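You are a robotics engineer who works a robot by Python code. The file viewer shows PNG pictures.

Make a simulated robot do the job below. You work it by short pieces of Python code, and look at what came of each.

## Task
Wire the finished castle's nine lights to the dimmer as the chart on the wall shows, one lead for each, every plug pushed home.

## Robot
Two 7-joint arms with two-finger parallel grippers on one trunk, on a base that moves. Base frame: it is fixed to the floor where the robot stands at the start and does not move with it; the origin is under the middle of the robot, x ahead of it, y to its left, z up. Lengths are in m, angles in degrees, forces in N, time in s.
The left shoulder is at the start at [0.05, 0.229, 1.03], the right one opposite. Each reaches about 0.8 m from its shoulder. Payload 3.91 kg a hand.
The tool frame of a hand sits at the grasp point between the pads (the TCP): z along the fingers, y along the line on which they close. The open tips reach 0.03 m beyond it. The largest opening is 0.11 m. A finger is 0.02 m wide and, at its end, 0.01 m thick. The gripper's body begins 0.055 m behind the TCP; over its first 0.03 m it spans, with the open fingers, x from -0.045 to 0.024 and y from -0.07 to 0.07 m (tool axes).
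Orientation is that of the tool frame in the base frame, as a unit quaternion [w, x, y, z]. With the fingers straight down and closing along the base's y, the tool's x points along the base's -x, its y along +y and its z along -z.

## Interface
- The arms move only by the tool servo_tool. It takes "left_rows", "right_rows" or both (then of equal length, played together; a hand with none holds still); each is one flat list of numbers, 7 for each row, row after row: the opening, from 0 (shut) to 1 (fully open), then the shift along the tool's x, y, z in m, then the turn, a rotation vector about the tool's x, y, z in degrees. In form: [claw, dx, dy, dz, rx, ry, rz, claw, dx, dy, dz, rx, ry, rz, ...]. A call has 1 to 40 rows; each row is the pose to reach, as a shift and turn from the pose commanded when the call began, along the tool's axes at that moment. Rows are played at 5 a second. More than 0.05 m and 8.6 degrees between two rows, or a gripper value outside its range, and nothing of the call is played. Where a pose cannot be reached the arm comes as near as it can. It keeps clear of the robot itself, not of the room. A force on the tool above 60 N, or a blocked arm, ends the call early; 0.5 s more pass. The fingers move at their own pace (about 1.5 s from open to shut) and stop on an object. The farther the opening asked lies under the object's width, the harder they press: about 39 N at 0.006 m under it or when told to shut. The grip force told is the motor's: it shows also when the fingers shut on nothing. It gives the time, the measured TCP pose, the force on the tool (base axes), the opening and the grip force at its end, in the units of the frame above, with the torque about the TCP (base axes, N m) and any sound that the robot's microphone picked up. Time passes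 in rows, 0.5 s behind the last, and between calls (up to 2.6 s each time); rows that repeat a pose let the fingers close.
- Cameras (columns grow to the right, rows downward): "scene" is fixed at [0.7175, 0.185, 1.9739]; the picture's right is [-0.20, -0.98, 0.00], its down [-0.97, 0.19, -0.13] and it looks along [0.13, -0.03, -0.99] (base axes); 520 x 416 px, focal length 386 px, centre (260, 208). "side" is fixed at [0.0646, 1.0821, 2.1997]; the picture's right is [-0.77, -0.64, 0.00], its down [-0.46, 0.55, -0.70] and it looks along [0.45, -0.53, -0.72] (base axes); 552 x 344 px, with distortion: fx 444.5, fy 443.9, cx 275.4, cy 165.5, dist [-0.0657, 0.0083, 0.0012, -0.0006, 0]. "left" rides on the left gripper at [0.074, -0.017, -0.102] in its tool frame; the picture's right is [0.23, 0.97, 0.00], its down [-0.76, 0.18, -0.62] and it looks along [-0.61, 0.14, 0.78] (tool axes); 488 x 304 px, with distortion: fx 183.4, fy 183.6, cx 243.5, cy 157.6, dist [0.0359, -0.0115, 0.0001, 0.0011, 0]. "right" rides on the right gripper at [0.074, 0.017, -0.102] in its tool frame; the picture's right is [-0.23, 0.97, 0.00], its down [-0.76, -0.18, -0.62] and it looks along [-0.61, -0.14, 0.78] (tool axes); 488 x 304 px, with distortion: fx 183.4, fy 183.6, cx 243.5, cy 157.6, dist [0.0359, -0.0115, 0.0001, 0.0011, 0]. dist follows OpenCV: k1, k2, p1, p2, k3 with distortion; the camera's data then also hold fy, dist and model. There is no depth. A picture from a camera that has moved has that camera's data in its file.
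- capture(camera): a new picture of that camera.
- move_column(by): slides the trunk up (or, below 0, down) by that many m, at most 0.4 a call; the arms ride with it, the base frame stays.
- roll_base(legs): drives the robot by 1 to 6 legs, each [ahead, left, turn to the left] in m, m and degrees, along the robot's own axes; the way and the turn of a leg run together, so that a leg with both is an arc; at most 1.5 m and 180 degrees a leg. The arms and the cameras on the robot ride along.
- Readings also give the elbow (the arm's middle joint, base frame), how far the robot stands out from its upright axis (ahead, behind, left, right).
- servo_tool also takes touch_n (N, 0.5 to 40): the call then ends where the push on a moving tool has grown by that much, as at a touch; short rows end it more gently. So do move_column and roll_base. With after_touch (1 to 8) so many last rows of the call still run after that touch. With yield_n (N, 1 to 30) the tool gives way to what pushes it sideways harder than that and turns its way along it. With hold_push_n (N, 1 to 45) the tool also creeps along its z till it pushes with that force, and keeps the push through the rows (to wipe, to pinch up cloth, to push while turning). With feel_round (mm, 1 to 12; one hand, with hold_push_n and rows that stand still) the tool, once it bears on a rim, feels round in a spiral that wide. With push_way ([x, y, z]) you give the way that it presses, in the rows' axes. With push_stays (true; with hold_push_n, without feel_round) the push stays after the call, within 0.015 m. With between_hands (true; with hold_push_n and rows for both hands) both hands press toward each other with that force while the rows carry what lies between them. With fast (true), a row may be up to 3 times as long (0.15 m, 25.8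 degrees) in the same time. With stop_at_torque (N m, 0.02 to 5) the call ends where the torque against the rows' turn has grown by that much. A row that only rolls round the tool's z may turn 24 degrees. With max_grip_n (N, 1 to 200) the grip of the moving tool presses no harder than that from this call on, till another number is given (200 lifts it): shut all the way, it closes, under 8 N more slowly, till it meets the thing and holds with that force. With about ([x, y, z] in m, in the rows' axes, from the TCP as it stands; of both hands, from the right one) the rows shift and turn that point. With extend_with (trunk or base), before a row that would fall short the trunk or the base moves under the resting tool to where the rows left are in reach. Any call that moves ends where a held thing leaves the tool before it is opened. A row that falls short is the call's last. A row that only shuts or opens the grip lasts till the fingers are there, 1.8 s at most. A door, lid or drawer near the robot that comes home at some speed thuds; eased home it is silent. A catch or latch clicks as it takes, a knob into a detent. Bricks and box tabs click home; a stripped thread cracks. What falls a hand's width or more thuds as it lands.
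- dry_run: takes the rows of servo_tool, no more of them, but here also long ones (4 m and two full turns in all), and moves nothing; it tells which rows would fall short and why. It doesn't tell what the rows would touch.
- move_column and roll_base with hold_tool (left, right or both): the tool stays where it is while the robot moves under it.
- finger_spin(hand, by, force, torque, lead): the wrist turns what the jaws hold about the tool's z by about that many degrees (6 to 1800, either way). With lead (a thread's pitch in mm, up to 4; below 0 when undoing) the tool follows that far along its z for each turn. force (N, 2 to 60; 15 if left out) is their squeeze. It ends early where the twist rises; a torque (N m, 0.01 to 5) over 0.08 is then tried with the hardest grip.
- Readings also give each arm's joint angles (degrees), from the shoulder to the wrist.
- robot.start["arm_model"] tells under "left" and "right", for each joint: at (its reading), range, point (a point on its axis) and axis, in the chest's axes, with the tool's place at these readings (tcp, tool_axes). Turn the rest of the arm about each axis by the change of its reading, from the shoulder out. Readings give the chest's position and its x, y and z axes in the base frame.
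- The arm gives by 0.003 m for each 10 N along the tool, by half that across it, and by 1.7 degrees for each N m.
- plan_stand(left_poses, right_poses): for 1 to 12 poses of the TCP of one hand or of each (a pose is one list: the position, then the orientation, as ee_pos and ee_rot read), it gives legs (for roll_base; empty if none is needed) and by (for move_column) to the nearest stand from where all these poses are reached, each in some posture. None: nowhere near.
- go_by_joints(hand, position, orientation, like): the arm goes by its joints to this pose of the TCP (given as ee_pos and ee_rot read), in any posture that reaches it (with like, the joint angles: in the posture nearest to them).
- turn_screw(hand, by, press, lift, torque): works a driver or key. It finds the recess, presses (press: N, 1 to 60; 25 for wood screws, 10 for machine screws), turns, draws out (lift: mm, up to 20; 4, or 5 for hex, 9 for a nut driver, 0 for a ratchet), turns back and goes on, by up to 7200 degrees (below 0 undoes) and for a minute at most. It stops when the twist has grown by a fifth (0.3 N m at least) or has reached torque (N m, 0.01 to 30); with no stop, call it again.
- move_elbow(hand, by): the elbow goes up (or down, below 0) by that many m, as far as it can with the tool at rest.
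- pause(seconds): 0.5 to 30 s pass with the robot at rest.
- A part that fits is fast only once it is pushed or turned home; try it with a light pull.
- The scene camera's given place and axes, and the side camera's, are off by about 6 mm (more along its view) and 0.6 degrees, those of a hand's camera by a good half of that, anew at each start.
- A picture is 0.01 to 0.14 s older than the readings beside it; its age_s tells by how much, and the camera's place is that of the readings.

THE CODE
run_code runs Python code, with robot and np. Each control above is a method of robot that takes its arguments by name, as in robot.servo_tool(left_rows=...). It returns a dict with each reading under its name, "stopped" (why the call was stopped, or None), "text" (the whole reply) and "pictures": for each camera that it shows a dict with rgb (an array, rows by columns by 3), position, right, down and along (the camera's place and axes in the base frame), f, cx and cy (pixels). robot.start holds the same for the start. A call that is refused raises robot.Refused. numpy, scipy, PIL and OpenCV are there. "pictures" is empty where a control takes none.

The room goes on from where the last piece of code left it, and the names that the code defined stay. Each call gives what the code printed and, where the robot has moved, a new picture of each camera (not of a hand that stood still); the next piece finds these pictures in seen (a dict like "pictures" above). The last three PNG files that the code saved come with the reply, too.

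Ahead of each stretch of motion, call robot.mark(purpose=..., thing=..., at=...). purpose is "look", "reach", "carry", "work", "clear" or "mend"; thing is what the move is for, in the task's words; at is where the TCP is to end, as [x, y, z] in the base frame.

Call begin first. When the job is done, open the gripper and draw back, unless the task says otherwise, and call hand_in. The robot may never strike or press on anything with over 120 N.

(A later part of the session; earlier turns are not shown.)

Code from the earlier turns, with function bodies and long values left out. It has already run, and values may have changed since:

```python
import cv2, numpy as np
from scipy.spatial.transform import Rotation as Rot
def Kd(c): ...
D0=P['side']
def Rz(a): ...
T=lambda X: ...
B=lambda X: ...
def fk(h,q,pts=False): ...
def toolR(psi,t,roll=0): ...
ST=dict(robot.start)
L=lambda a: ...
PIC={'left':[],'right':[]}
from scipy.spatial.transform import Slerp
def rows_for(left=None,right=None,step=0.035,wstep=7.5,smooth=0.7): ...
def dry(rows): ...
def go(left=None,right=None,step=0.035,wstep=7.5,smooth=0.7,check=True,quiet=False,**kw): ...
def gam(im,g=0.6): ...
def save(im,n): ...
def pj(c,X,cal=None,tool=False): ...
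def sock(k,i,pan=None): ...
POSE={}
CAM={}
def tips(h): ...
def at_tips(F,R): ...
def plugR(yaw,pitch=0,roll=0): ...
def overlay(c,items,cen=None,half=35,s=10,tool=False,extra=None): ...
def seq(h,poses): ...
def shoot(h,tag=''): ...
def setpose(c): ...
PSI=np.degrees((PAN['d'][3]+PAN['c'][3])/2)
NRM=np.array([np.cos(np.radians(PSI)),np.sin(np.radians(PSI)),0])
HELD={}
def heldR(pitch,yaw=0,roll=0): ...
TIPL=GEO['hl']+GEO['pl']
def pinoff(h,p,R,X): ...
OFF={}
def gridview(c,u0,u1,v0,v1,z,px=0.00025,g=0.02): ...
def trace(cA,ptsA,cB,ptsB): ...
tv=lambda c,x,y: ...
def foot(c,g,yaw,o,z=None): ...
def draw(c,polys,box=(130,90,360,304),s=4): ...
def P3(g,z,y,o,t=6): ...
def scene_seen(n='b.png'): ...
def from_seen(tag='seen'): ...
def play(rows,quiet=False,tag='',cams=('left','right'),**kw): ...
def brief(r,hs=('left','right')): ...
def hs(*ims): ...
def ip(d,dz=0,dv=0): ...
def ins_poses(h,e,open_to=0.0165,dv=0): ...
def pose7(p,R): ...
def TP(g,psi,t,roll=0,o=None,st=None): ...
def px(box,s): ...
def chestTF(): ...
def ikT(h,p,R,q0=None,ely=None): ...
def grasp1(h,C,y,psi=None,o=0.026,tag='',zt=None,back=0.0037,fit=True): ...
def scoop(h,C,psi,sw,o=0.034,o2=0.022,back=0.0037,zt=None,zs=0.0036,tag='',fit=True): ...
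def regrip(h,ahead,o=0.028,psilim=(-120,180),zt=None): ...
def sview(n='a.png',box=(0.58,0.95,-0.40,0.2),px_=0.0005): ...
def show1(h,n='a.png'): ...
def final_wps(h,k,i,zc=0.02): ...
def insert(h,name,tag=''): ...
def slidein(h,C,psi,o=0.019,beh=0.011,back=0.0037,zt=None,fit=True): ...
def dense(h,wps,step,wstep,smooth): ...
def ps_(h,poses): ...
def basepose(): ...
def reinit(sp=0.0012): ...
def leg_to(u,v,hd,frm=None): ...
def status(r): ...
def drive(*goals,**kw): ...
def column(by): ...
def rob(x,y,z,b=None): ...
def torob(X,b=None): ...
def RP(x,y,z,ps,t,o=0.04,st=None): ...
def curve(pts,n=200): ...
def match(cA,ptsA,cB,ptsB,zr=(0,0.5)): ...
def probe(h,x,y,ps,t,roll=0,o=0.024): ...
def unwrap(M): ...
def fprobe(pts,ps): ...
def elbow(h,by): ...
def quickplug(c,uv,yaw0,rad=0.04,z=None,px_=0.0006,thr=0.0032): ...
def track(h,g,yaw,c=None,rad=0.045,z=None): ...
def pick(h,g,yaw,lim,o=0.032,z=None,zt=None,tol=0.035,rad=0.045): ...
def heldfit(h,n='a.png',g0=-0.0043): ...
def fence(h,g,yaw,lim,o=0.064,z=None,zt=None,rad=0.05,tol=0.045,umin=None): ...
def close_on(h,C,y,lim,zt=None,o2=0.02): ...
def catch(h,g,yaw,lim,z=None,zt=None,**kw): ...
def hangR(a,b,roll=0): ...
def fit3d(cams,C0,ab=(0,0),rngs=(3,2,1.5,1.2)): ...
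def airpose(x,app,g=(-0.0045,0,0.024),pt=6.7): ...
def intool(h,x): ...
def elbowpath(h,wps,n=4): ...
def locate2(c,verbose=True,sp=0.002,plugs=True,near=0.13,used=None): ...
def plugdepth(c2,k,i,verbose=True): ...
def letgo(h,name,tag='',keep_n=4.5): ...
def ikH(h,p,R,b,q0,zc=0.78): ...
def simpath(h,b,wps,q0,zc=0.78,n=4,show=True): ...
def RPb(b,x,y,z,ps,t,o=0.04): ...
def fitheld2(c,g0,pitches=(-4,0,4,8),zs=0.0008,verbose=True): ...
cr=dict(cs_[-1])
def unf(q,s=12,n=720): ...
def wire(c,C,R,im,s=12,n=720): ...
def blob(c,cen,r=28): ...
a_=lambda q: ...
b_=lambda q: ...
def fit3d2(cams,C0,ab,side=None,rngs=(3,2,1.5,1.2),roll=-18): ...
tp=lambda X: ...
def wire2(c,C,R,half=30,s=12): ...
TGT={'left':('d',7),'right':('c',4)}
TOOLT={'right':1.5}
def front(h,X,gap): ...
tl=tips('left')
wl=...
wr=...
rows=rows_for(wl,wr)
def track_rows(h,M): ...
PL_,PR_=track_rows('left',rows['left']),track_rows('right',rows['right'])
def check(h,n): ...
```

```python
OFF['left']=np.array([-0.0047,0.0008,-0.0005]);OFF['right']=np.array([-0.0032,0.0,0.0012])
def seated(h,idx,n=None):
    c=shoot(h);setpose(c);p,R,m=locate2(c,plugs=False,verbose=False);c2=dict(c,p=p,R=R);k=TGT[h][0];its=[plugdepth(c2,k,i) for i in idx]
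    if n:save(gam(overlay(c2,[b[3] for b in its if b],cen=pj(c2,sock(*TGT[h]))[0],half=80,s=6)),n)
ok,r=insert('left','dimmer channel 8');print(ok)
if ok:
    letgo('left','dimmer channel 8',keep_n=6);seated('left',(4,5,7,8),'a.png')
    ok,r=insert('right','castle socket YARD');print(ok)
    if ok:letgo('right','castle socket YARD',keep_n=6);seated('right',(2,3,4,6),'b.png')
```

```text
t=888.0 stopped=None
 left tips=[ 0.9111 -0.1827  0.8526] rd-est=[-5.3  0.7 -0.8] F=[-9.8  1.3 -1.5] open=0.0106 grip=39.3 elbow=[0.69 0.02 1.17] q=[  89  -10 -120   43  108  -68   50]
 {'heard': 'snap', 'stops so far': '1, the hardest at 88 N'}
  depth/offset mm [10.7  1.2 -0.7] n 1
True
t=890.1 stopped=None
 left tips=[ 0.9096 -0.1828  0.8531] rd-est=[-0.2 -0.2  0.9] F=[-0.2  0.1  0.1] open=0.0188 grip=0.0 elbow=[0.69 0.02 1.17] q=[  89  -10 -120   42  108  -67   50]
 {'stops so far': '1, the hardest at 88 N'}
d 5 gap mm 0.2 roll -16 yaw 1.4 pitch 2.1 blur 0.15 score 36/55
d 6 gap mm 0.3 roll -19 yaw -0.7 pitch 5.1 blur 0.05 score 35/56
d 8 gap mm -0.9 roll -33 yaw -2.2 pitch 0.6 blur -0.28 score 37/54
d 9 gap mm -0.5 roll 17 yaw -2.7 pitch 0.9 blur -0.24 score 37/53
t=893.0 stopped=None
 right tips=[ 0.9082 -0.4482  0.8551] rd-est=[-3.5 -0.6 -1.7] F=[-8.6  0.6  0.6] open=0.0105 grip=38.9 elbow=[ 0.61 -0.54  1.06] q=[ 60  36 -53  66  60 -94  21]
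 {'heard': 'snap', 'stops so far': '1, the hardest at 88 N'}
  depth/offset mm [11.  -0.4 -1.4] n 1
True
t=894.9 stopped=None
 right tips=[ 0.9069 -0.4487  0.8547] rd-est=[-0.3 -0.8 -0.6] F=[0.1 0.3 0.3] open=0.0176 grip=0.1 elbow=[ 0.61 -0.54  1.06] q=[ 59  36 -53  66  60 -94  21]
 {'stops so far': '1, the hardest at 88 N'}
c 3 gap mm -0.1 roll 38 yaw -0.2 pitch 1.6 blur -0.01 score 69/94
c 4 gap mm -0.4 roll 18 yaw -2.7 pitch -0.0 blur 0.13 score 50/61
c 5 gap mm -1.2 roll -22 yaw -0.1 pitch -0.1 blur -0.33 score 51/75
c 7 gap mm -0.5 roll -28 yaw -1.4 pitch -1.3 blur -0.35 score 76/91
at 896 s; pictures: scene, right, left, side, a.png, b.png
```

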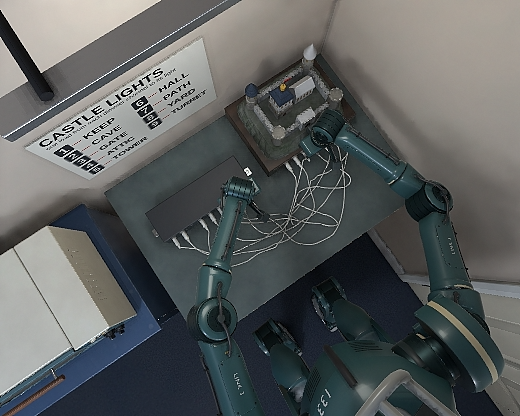

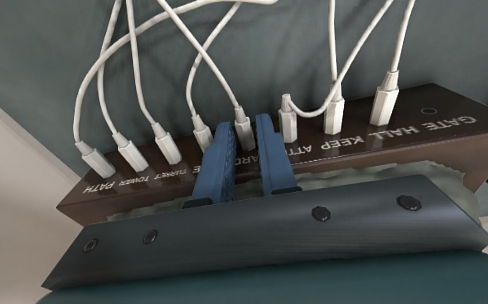

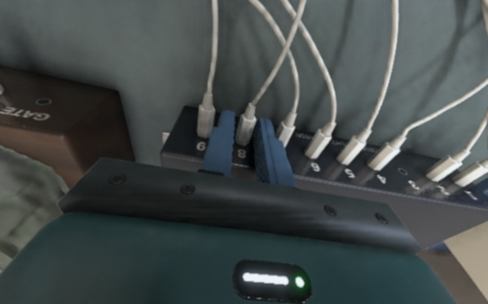

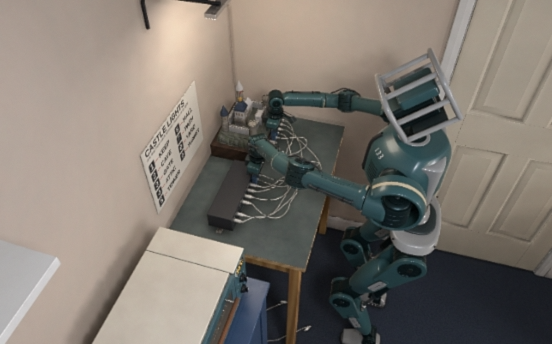

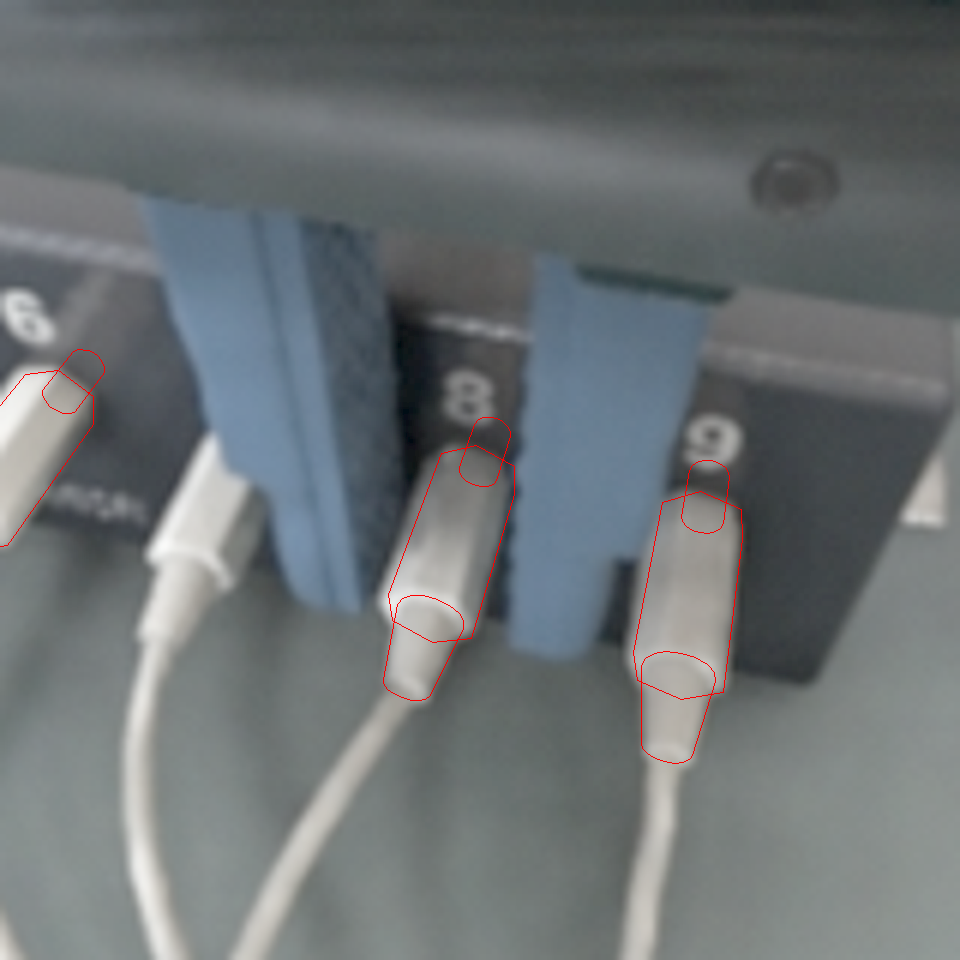

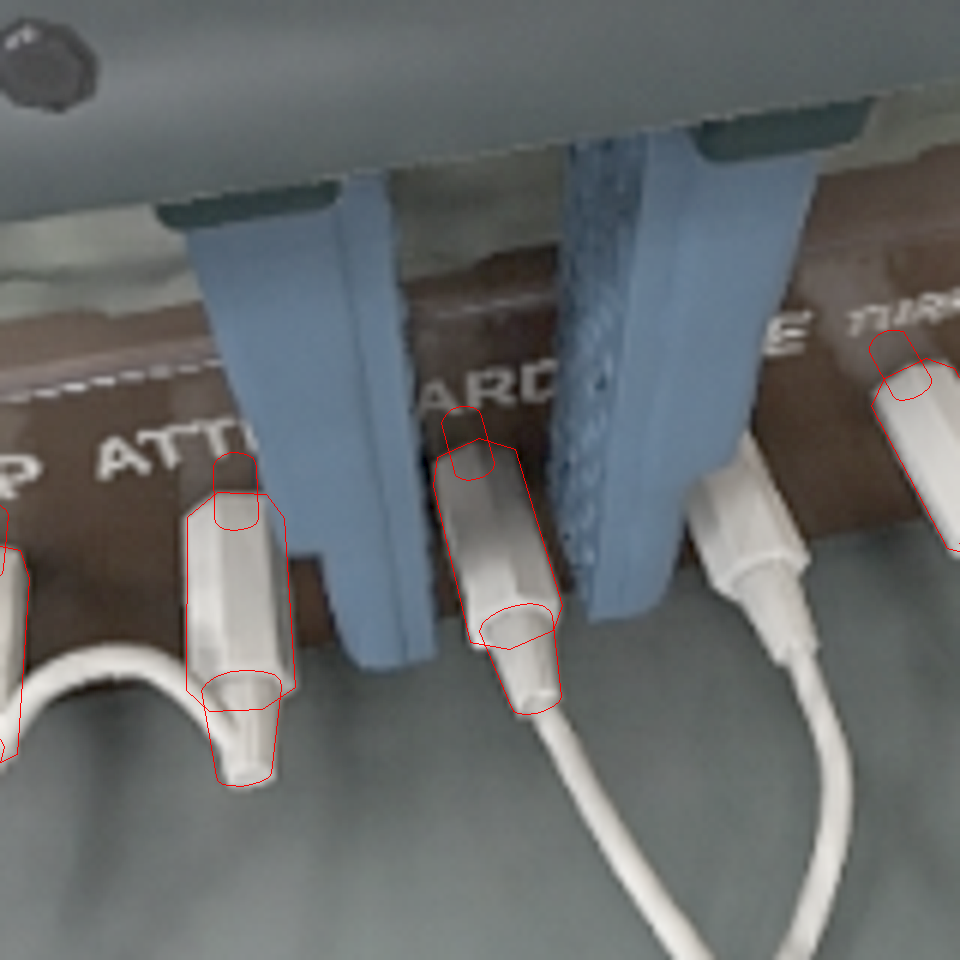

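```python
S=[robot.capture(camera='side')['pictures']['side']['rgb'].astype(float) for _ in range(3)];sm=np.mean(S,0).astype(np.uint8);cS=D0|{'rgb':sm}
save(gam(gridview(cS,0.53,0.85,-0.22,0.15,0.005,px=0.0004,g=0.05)),'a.png')
save(gam(gridview(cr,0.53,0.92,-0.22,0.2,0.005,px=0.00045,g=0.05)),'b.png')
for k,q in enumerate(PIC['right']):
    if q['p'][2]<0.6 and k>91:print(k,q['tag'],np.round(q['p'],2))
```

```text
92  [ 0.57 -0.05  0.06]
93  [ 0.57 -0.05  0.06]
94  [ 0.56 -0.05  0.03]
95  [ 0.54 -0.06  0.11]
102  [ 0.59 -0.35  0.06]
103  [ 0.58 -0.34  0.03]
104  [ 0.44 -0.28  0.52]
105  [ 0.44 -0.28  0.52]
106  [ 0.44 -0.28  0.52]
at 901 s; pictures: a.png, b.png
```

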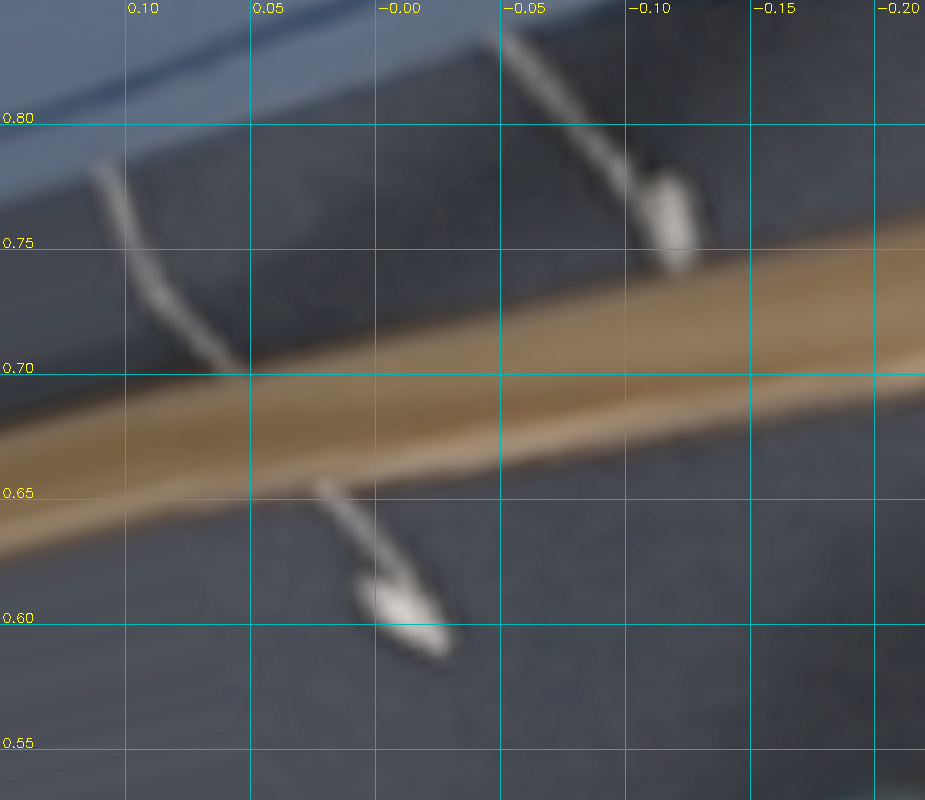

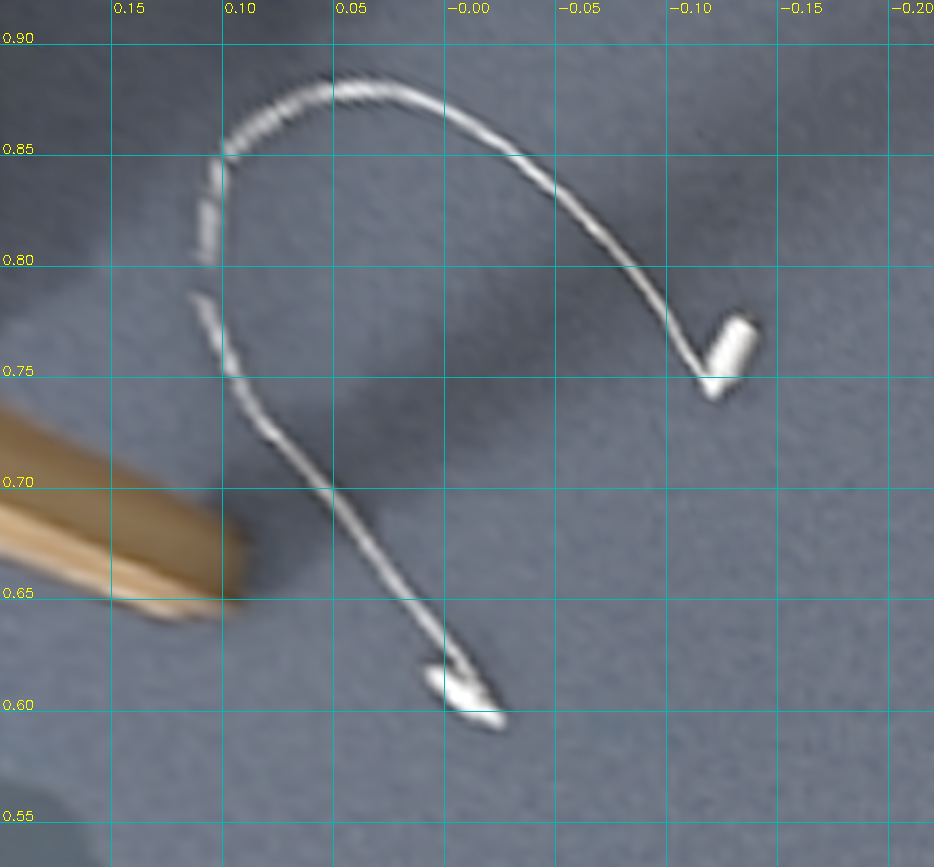

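```python
b0=basepose();q1=simpath('right',b0,[TP([0.85,-0.40,0.92],8,5),TP([0.75,-0.19,0.95],25,0)],ST['right_joint angles'],zc=1.18)
for b in [(0.20,-0.10,90),(0.20,-0.06,90)]:
    print(b,np.round(Rz(-np.radians(b[2]))@[0.605-b[0],-0.01-b[1],0],3))
    simpath('right',b,[RPb(b,0.43,-0.11,0.27,20,3),RPb(b,0.30,-0.255,0.10,0,7),RPb(b,0.16,-0.355,0.06,-25,7),TP([0.615,0.005,0.035],55,7),TP([0.63,0.025,0.001],55,7),TP([0.602,-0.012,0.001],55,7)],q1)
```

```text
[ 58  40 -52  81  62 -98  26] 0.0 0.0 [ 0.6  -0.56  1.06]
[  58   42  -51   93   64 -102   30] 0.0 0.0 [ 0.59 -0.57  1.06]
[  60   32  -55  102   66 -110   40] 0.0 0.0 [ 0.62 -0.53  1.05]
[  64   18  -62  104   69 -113   50] 0.0 0.0 [ 0.66 -0.45  1.06]
(0.2, -0.1, 90) [ 0.09  -0.405  0.   ]
[ 52  26 -70 100  56 -95  43] 0.0 0.0 [0.55 0.18 0.61]
[ 42  26 -75  83  47 -75  37] 0.0 0.0 [0.55 0.15 0.57]
[ 29  35 -76  84  37 -60  46] 0.0 0.0 [0.59 0.08 0.55]
[ 17  38 -75  73  29 -42  55] 0.0 0.0 [0.6  0.03 0.54]
[  6  43 -70  74  21 -36  70] 0.0 0.0 [ 0.63 -0.02  0.54]
[ -6  45 -62  70  14 -28  83] 0.0 0.0 [ 0.63 -0.06  0.55]
[ -9  44 -60  65  13 -23  86] 0.0 0.0 [ 0.63 -0.08  0.55]
[-12  43 -58  57  13 -16  89] 0.0 0.0 [ 0.63 -0.09  0.54]
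[ -6  40 -64  48  19 -11  86] 0.0 0.0 [ 0.61 -0.07  0.53]
[  2  35 -78  36  29  -5  86] 0.0 0.0 [ 0.59 -0.04  0.52]
[ -5  35 -66  40  19  -8  86] 0.0 0.0 [ 0.59 -0.06  0.52]
[-10  34 -57  43  11 -10  87] 0.0 0.0 [ 0.59 -0.09  0.52]
(0.2, -0.06, 90) [ 0.05  -0.405  0.   ]
[ 52  26 -70 100  56 -95  43] 0.0 0.0 [0.55 0.22 0.61]
[ 42  26 -75  83  47 -75  37] 0.0 0.0 [0.55 0.19 0.57]
[ 29  35 -76  84  37 -60  46] 0.0 0.0 [0.59 0.12 0.55]
[ 17  38 -75  73  29 -42  55] 0.0 0.0 [0.6  0.07 0.54]
[  6  43 -70  74  21 -36  70] 0.0 0.0 [0.63 0.02 0.54]
[ -6  45 -62  70  14 -28  83] 0.0 0.0 [ 0.63 -0.02  0.55]
[-13  44 -58  65   9 -22  89] 0.0 0.0 [ 0.63 -0.05  0.55]
[-19  42 -52  58   4 -14  93] 0.0 0.0 [ 0.62 -0.08  0.55]
[-13  39 -57  49   8 -10  91] 0.0 0.0 [ 0.61 -0.06  0.53]
[ -7  35 -65  37  13  -4  92] 0.0 0.0 [ 0.59 -0.03  0.52]
[-12  34 -56  40   6  -6  91] 0.0 0.0 [ 0.59 -0.05  0.52]
[-17  32 -48  43   0  -7  90] 0.0 0.0 [ 0.58 -0.08  0.52]
at 901 s; pictures: none, as the robot has not moved
```

```python
def legdist(p): return np.hypot(max(0.64-p[0],p[0]-0.68,0),max(0.09-p[1],p[1]-0.13,0))
def evalst(b,wps,q0,zc=0.78,n=5):
    A=Rz(np.radians(b[2]));c=np.array([b[0],b[1],zc]);t,Rq=fk('right',np.array(q0,float));p0,R0=c+A@t,A@Rq;q=q0;md=9;me=0;mq=999;mu=0
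    for w in wps:
        sl=Slerp([0,1],Rot.from_matrix([R0,w[1]]))
        for s in np.arange(1,n+1)/n:
            pp=p0+(w[0]-p0)*s;q,e,er,el=ikH('right',pp,sl(s).as_matrix(),b,q,zc);md=min(md,legdist(el));me=max(me,e);mq=min(mq,q[3]);mu=max(mu,el[0])
        p0,R0=w[0],w[1]
    print(b,'plug rob',np.round(Rz(-np.radians(b[2]))@[0.605-b[0],-0.01-b[1],0],3)[:2],'leg dist %.3f err %.4f minq4 %.0f max el u %.2f'%(md,me,mq,mu),np.round(q))
for b in [(0.21,-0.16,90),(0.21,-0.18,90),(0.19,-0.16,90),(0.19,-0.12,100),(0.19,-0.08,105),(0.20,-0.11,105)]:
    evalst(b,[RPb(b,0.43,-0.11,0.27,20,3),RPb(b,0.30,-0.255,0.10,0,7),TP([0.615,0.005,0.035],55,7),TP([0.63,0.025,0.001],55,7),TP([0.602,-0.012,0.001],55,7)],q1)
```

```text
(0.21, -0.16, 90) plug rob [ 0.15  -0.395] leg dist 0.069 err 0.0000 minq4 31 max el u 0.63 [ -3.  33. -60.  41.  27. -14.  73.]
(0.21, -0.18, 90) plug rob [ 0.17  -0.395] leg dist 0.079 err 0.0000 minq4 27 max el u 0.63 [ -0.  32. -59.  39.  34. -15.  65.]
(0.19, -0.16, 90) plug rob [ 0.15  -0.415] leg dist 0.086 err 0.0000 minq4 25 max el u 0.62 [ -3.  32. -56.  38.  41. -12.  56.]
(0.19, -0.12, 100) plug rob [ 0.036 -0.428] leg dist 0.067 err 0.0000 minq4 31 max el u 0.62 [-17.  32. -47.  39.   7.  -5.  92.]
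(0.19, -0.08, 105) plug rob [-0.04  -0.419] leg dist 0.044 err 0.0000 minq4 28 max el u 0.61 [-26.  25. -28.  34. -10.   1.  96.]
(0.2, -0.11, 105) plug rob [-0.008 -0.417] leg dist 0.054 err 0.0000 minq4 32 max el u 0.62 [-24.  28. -35.  38.  -5.  -3.  98.]
at 901 s; pictures: none, as the robot has not moved
```

```python
for b in [(0.19,-0.17,90),(0.185,-0.165,90),(0.195,-0.18,90),(0.18,-0.16,90)]:
    evalst(b,[RPb(b,0.42,-0.13,0.20,15,5),RPb(b,0.29,-0.27,0.065,-5,7),TP([0.612,0.0,0.035],55,7),TP([0.63,0.025,0.001],55,7),TP([0.602,-0.012,0.001],55,7)],q1)
```

```text
(0.19, -0.17, 90) plug rob [ 0.16  -0.415] leg dist 0.092 err 0.0000 minq4 22 max el u 0.61 [ -2.  32. -57.  37.  43. -13.  53.]
(0.185, -0.165, 90) plug rob [ 0.155 -0.42 ] leg dist 0.097 err 0.0000 minq4 21 max el u 0.61 [ -2.  32. -57.  36.  46. -12.  51.]
(0.195, -0.18, 90) plug rob [ 0.17 -0.41] leg dist 0.088 err 0.0000 minq4 21 max el u 0.62 [ -0.  32. -58.  37.  43. -14.  54.]
(0.18, -0.16, 90) plug rob [ 0.15  -0.425] leg dist 0.102 err 0.0000 minq4 20 max el u 0.61 [ -2.  32. -57.  36.  49. -11.  48.]
at 901 s; pictures: none, as the robot has not moved
```

```python
hd=basepose()[2];TOOLT={}
pl,Rl=POSE['left'];pr,Rr=POSE['right']
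wl=[(pl+[-0.003,0,0.024],Rl,None,0.014),(pl+[-0.04,0.01,0.07],Rl,0.03),RP(0.41,0.20,1.0,5,0,0.035)]
wr=[(pr+[-0.004,0,0.024],Rr,None,0.014),(pr+[-0.04,0.015,0.07],Rr,0.03),TP([0.75,-0.19,0.95],25,0,0,0.04)]
robot.mark(purpose="clear",thing="plugs in channel 8 and YARD",at=L(B(wr[-1][0])))
r=go(left=wl,right=wr)
assert r['stopped'] is None
robot.mark(purpose="mend",thing="last lead that fell on the floor",at=L(B([0.612,0,0.065])))
r=drive((0.175,-0.16,90))
assert r['stopped'] is None and T(ST['right_elbow'])[0]<0.53
r=column(-0.4)
hd=basepose()[2]
wr=[RP(0.42,-0.13,0.20,15,5,0.04),RP(0.29,-0.27,0.065,-5,7,0.04),TP([0.615,0.004,0.033],55,7,0,0.03,0.025)]
elbowpath('right',wr);print(dry(rows_for(right=wr)))
```

```text
t=905.1 stopped=None
 left tips=[0.7443 0.0562 0.9998] rd-est=[-1.1  1.   0.3] F=[-1.1 -0.3  0.6] open=0.0351 grip=0.1 elbow=[0.58 0.3  1.3 ] q=[ 124   46 -124  115  108  -73   65]
 right tips=[ 0.7504 -0.1894  0.95  ] rd-est=[0.2 1.  0. ] F=[-0.4  0.1  0.8] open=0.0425 grip=0.0 elbow=[ 0.67 -0.48  1.12] q=[  77   23  -77  104   80 -100   54]
 {'stops so far': '1, the hardest at 88 N'}
t 911.2 stopped None base [ 0.176 -0.159 90.171  1.182] out [0.463, 0.295, 0.509, 0.393] heard None [-0.402, 0.101]
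   left [-0.023  0.25   1.001] elbow [-0.26  0.09  1.3 ] q [ 124   46 -124  115  108  -73   65] F [ 0.1 -0.7  0.2] 0.0351
   right [0.221 0.256 0.949] elbow [0.51 0.18 1.12] q [  77   23  -77  104   80 -100   53] F [ 0.3  0.1 -0.8] 0.0402
t 917.1 stopped None base [ 0.174 -0.16  90.191  0.783] out [0.463, 0.295, 0.509, 0.393] heard None [-0.002, 0.501]
   left [-0.024  0.248  0.601] elbow [-0.26  0.08  0.9 ] q [ 124   46 -124  115  108  -73   65] F [ 0.4  0.5 -0.1] 0.0351
   right [0.221 0.256 0.55 ] elbow [0.51 0.18 0.72] q [  77   23  -77  104   80 -100   53] F [ 0.1 -0.  -0.2] 0.0402
[ 61  30 -88  99  61 -80  51] 0.0 [0.54 0.14 0.65] r 0.47
[ 46  25 -93  73  50 -56  46] 0.0 [0.52 0.1  0.58] r 0.43
[ 35  32 -93  72  40 -46  58] 0.0 [0.55 0.05 0.56] r 0.43
[ 23  34 -90  62  32 -32  67] 0.0 [ 0.56 -0.    0.54] r 0.42
[ 13  41 -84  59  27 -24  79] 0.0 [ 0.59 -0.05  0.54] r 0.43
[  6  43 -81  48  33 -11  85] 0.0 [ 0.6  -0.08  0.55] r 0.43
right hand would fall short: row 15, 16, 17, 18, 19, 20, 21, 22, 23, 24, 25, 26, 27 (row 15: the arm would meet the robot's body; short by 0.006 m and 1.0 degrees; another posture of the arm reaches the last pose; with extend_with the robot looks for a place from which the rows are in reach)
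at 919 s; pictures: scene, right, left, side
```

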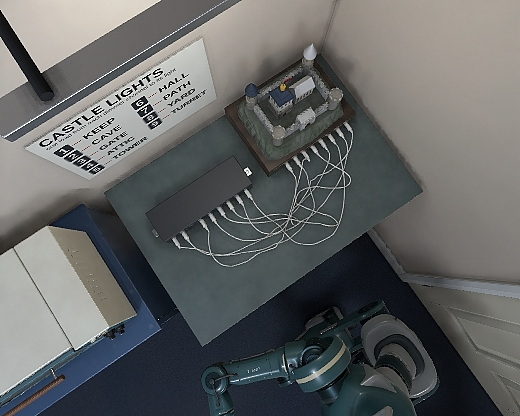

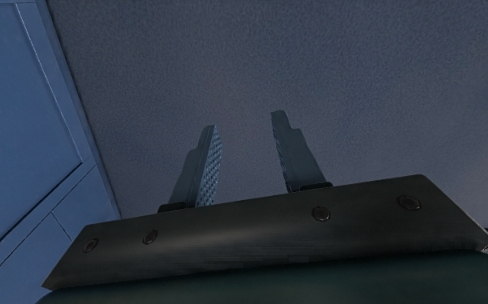

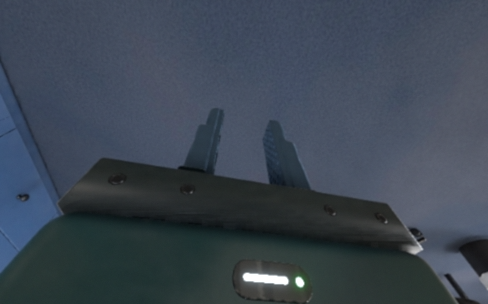

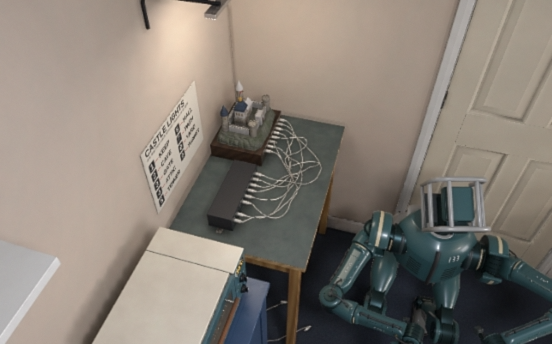

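```python
for wr in ([RP(0.43,-0.13,0.22,35,5,0.04),RP(0.31,-0.28,0.075,35,7,0.04),RP(0.215,-0.38,0.05,5,7,0.04),TP([0.615,0.004,0.033],55,7,0,0.03,0.025)],):
    elbowpath('right',wr);rows=rows_for(right=wr);print(len(rows['right']),dry(rows))
    print(dry(rows_for(right=wr+[TP([0.63,0.025,0.001],55,7,0,0.02),TP([0.602,-0.012,0.001],55,7,0,0.02)],step=0.05)))
```

```text
[ 62  30 -88  99  63 -80  41] 0.0 [0.54 0.14 0.65] r 0.47
[ 49  27 -94  75  55 -56  25] 0.0 [0.52 0.11 0.6 ] r 0.44
[ 40  34 -97  73  49 -42  24] 0.0 [0.56 0.06 0.58] r 0.44
[  31   36 -100   60   49  -25   18] 0.0 [0.57 0.02 0.56] r 0.43
[ 21  41 -91  61  40 -21  33] 0.0 [ 0.59 -0.02  0.55] r 0.44
[ 11  44 -82  57  36 -16  44] 0.0 [ 0.6  -0.06  0.55] r 0.44
[  4  43 -72  54  36 -15  57] 0.0 [ 0.6  -0.09  0.55] r 0.43
[ -1  42 -65  48  41 -14  66] 0.0 [ 0.6  -0.1   0.54] r 0.43
28 every row is in reach
every row is in reach
at 923 s; pictures: scene, side
```

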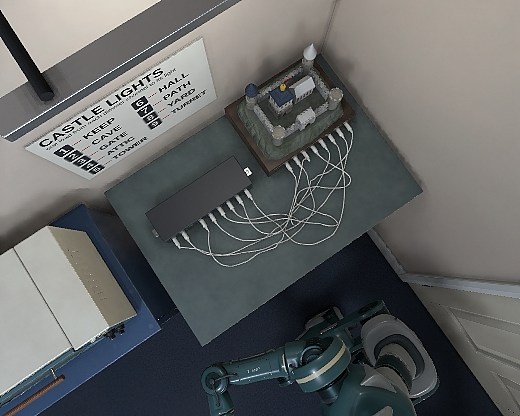

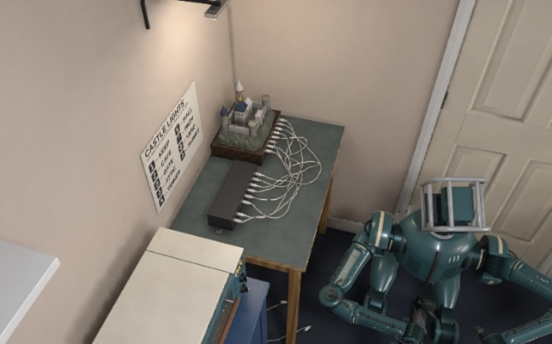

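```python
wr=[RP(0.44,-0.09,0.19,35,5,0.04),RP(0.305,-0.265,0.06,42,7,0.04),RP(0.18,-0.37,0.045,10,7,0.04),TP([0.612,0.0,0.033],55,7,0,0.03,0.025)]
elbowpath('right',wr)
robot.mark(purpose="mend",thing="plug of the last lead on the floor",at=L(B(wr[-1][0])))
r=go(right=wr,cams=('right',));status(r)
f=track('right',(0.606,-0.008),55,z=0.0052,rad=0.03)
save(gam(gridview(CAM['right'],0.55,0.70,-0.07,0.09,0.004,px=0.0002,g=0.02)),'b.png')
if f:save(gam(overlay(CAM['right'],[(f[0],plugR(f[1]))],half=45,s=9)),'a.png')
```

```text
[ 62  26 -89  94  62 -79  41] 0.0 [0.52 0.15 0.65] r 0.46
[ 48  17 -95  62  56 -53  23] 0.0 [0.47 0.11 0.58] r 0.40
[ 39  28 -99  65  50 -40  20] 0.0 [0.53 0.07 0.56] r 0.42
[  31   32 -102   55   52  -22   11] 0.0 [0.55 0.03 0.55] r 0.42
[ 18  40 -90  60  36 -21  31] 0.0 [ 0.59 -0.03  0.54] r 0.44
[  4  44 -76  60  27 -16  45] 0.0 [ 0.6  -0.09  0.55] r 0.43
[ -1  43 -67  55  30 -16  56] 0.0 [ 0.6  -0.1   0.54] r 0.43
[ -3  42 -61  49  39 -15  65] 0.0 [ 0.6  -0.11  0.54] r 0.43
t=931.4 stopped=None
 right tips=[0.6123 0.0008 0.0326] rd-est=[ 0.1  0.  -0.1] F=[-0.3 -0.3  0.1] open=0.0337 grip=0.0 elbow=[ 0.59 -0.11  0.54] q=[ -2  42 -64  49  39 -14  67]
 {'stops so far': '1, the hardest at 88 N'}
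t 931.4 stopped None base [ 0.175 -0.159 90.191  0.781] out [0.455, 0.295, 0.509, 0.491] heard None [-0.002, 0.501]
   left [-0.024  0.248  0.601] elbow [-0.26  0.08  0.9 ] q [ 124   46 -124  115  108  -73   65] F [-0.   0.2  0.6] 0.0351
   right [0.612 0.001 0.033] elbow [ 0.59 -0.11  0.54] q [ -2  42 -64  49  39 -14  67] F [-0.3 -0.3  0.1] 0.0337
plug [ 0.606  -0.0078  0.0052] 53.9 (80, 0.35, np.float64(-0.19)) blob 216
at 932 s; pictures: scene, right, side, b.png, a.png
```

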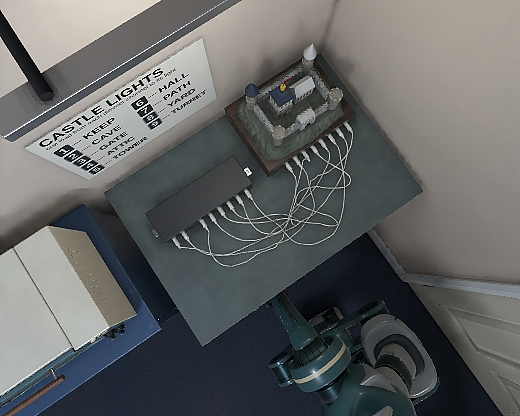

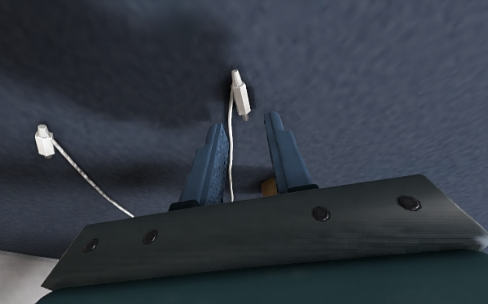

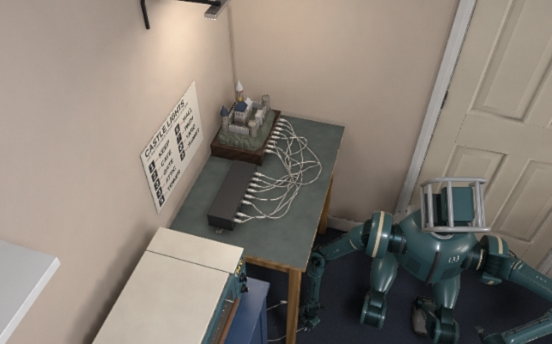

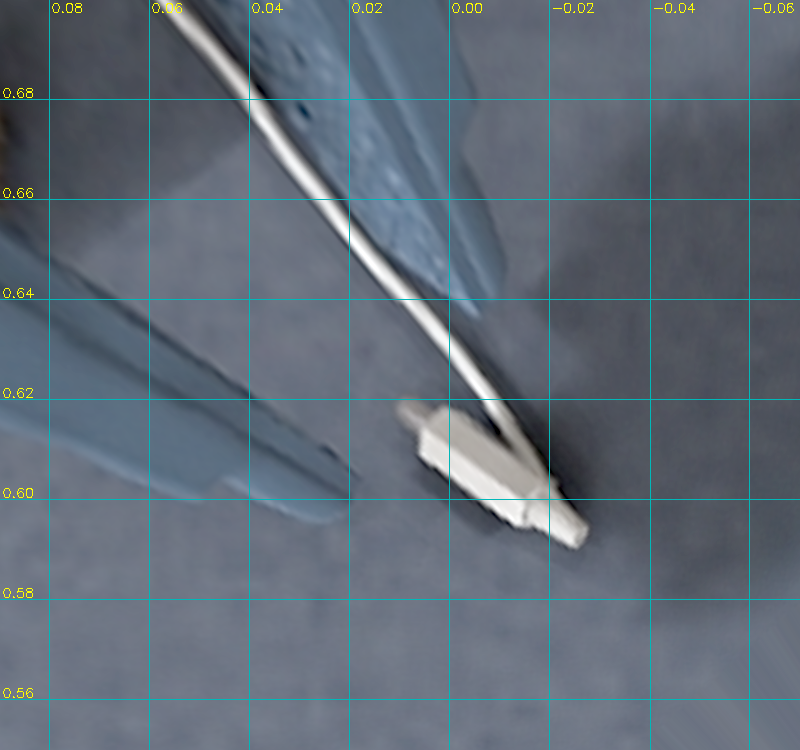

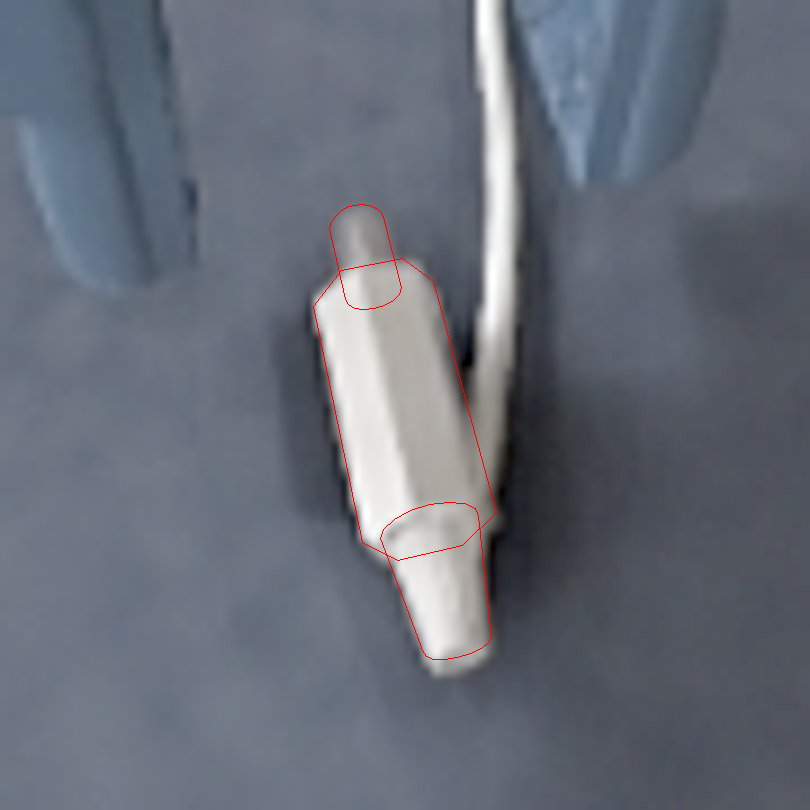

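```python
C,y,q=track('right',(0.606,-0.008),54,z=0.0052,rad=0.03);psi=np.degrees(y);d=np.array([np.cos(y),np.sin(y),0]);Rg=toolR(psi,9)
F=C-0.0052*d;F[2]=0.0014;t0=tips('right')
w=lambda F,dz,o:(at_tips(F+[0,0,dz],Rg),Rg,o)
Fm=F+(np.r_[t0[:2],F[2]]-F)*0.35
robot.mark(purpose="reach",thing="plug of the last lead on the floor",at=L(B(at_tips(F,Rg))))
r=play({'right':seq('right',[w(Fm,0.027,0.029),w(F,0.018,0.029),w(F,0.008,0.029),w(F,0.003,0.029),w(F,0.0005,0.029),w(F,0,0.029),w(F,0,0)])},cams=('right',))
im,org=wire2(CAM['right'],np.array([-0.006,0,0.026]),heldR(6),half=36,s=10);save(im,'a.png')
```

```text
plug [ 0.606  -0.0078  0.0052] 53.9 (80, 0.35, np.float64(-0.19)) blob 216
t=935.5 stopped=None
 right tips=[ 0.6028 -0.0119  0.0013] rd-est=[-0.5  0.6  0.1] F=[-0.2 -0.4  5.2] open=0.0107 grip=39.8 elbow=[ 0.56 -0.1   0.51] q=[  0  33 -65  34  37  -8  68]
 {'stops so far': '1, the hardest at 88 N'}
at 937 s; pictures: scene, right, side, a.png
```

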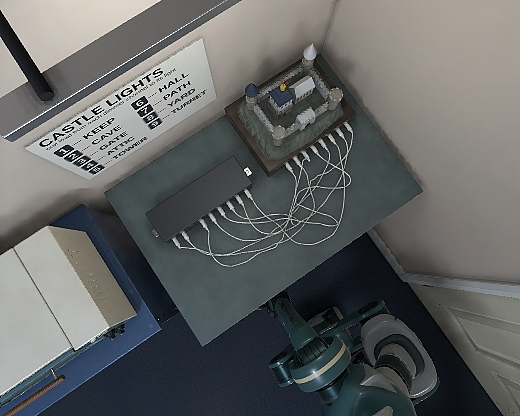

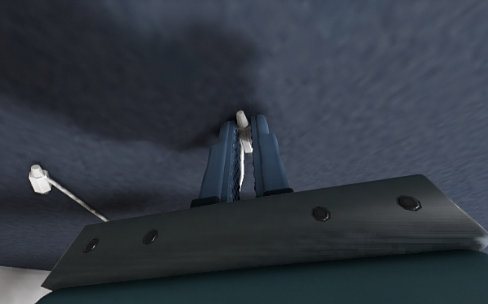

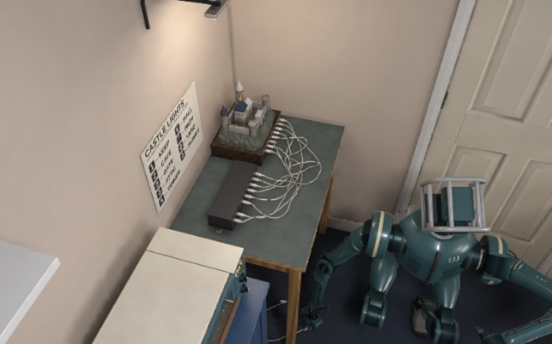

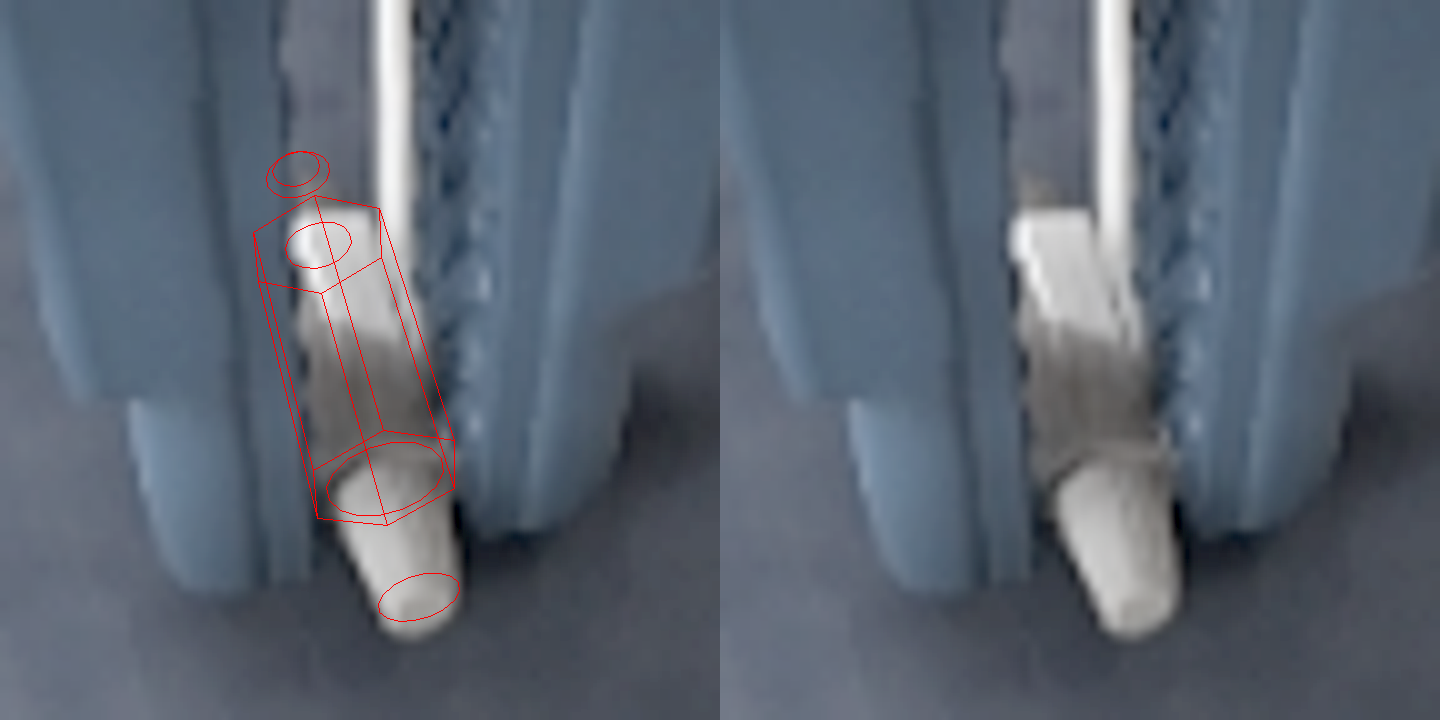

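```python
p0,R0=POSE['right']
robot.mark(purpose="carry",thing="last lead from the floor",at=L(B(p0+[-0.02,-0.03,0.085])))
r=go(right=[(p0+[0,0,0.03],R0,0,0.012),(p0+[-0.012,-0.025,0.085],R0,0,0.025)],cams=('right',))
im,org=wire2(CAM['right'],np.array([-0.0048,0,0.026]),heldR(6),half=36,s=10);save(im,'a.png')
```

```text
t=940.0 stopped=None
 right tips=[ 0.5906 -0.0364  0.0862] rd-est=[-0.4  0.7  0. ] F=[-0.3  0.5  0.5] open=0.0107 grip=39.0 elbow=[ 0.62 -0.19  0.58] q=[-24  48 -40  75  13 -26  82]
 {'stops so far': '1, the hardest at 88 N'}
at 941 s; pictures: scene, right, side, a.png
```

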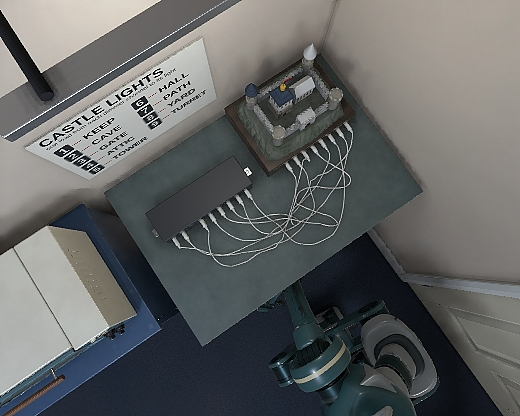

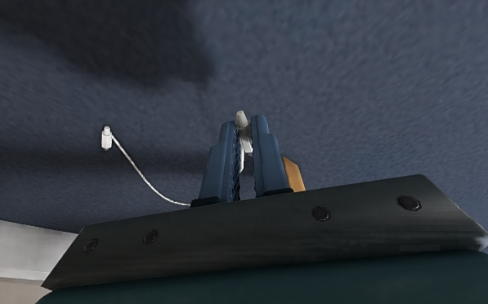

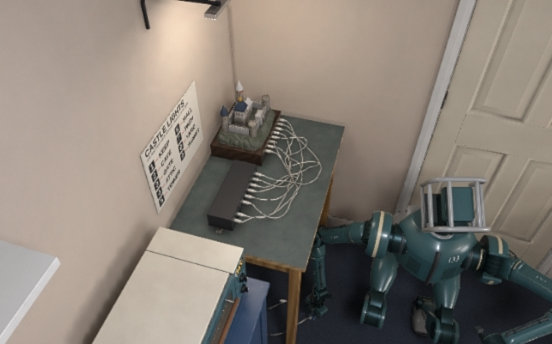

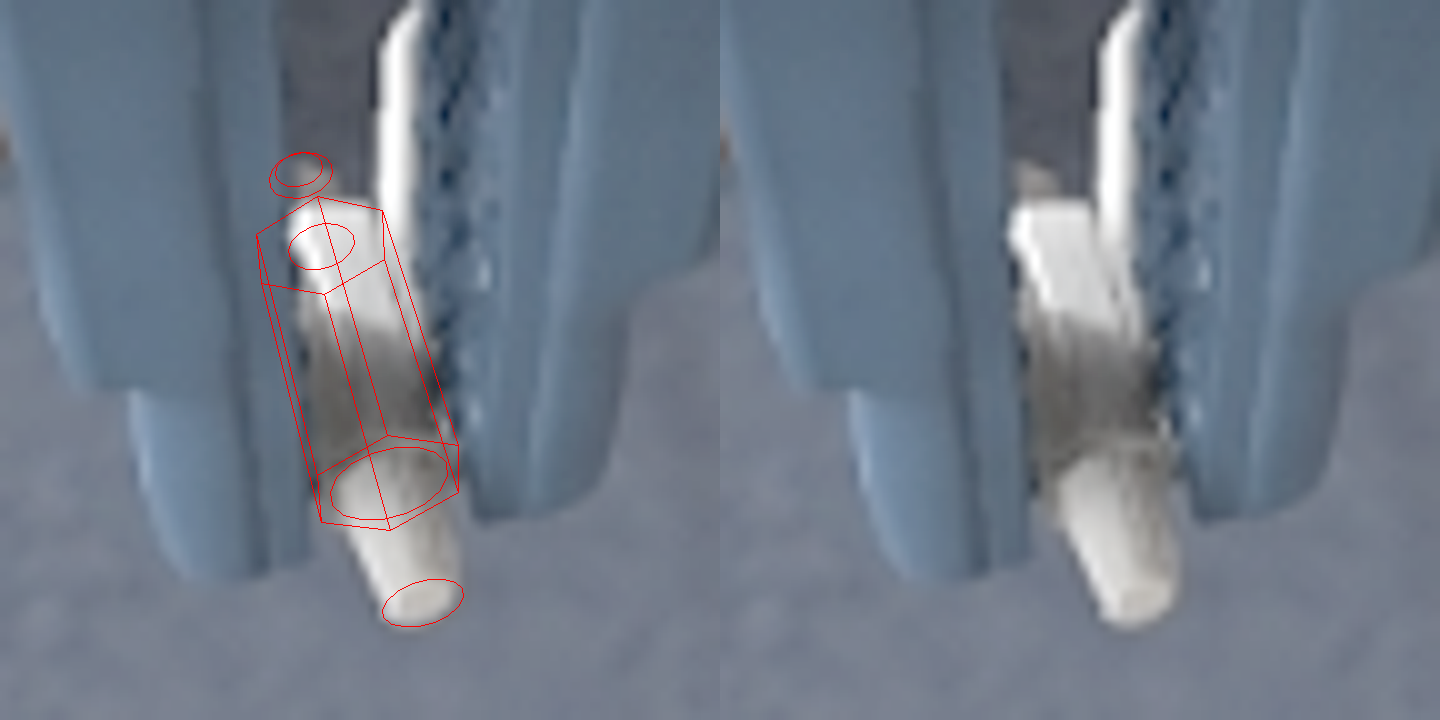

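```python
HELD['right']=(np.array([-0.0048,-0.0002,0.026]),6.5)
robot.mark(purpose="carry",thing="last lead from the floor",at=L(B([0.45,-0.07,0.52])))
r=drive((0.035,-0.19,90))
assert r['stopped'] is None
r=column(0.4)
c=shoot('right');setpose(c)
im,org=wire2(c,HELD['right'][0],heldR(6.5),half=36,s=10);save(im,'a.png')
sm=robot.capture(camera='side')['pictures']['side']['rgb'];u_=pj(D0,tips('right'))[0].astype(int);print(u_)
save(gam(cv2.resize(sm[u_[1]-25:min(u_[1]+65,344),u_[0]-50:u_[0]+40],None,fx=10,fy=10,interpolation=cv2.INTER_CUBIC)),'b.png')
```

```text
t 944.1 stopped None base [ 0.037 -0.191 90.009  0.783] out [0.455, 0.295, 0.51, 0.52] heard None [-0.001, 0.502]
   left [-0.161  0.219  0.602] elbow [-0.4   0.05  0.9 ] q [ 124   46 -124  115  108  -73   65] F [0.3 0.4 1.2] 0.0351
   right [ 0.453 -0.069  0.087] elbow [ 0.49 -0.21  0.57] q [-24  48 -40  75  13 -26  82] F [ 0.6  1.2 -0.8] 0.0111
t 950.0 stopped None base [ 0.037 -0.192 90.009  1.181] out [0.455, 0.295, 0.509, 0.519] heard None [-0.401, 0.102]
   left [-0.162  0.219  1.   ] elbow [-0.4   0.05  1.3 ] q [ 124   46 -124  115  108  -73   65] F [-0.1  0.4 -0.6] 0.0351
   right [ 0.453 -0.068  0.487] elbow [ 0.49 -0.21  0.97] q [-24  47 -40  75  13 -26  82] F [0.1 0.5 0.6] 0.0107
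[350 277]
at 952 s; pictures: scene, right, left, side, a.png, b.png
```

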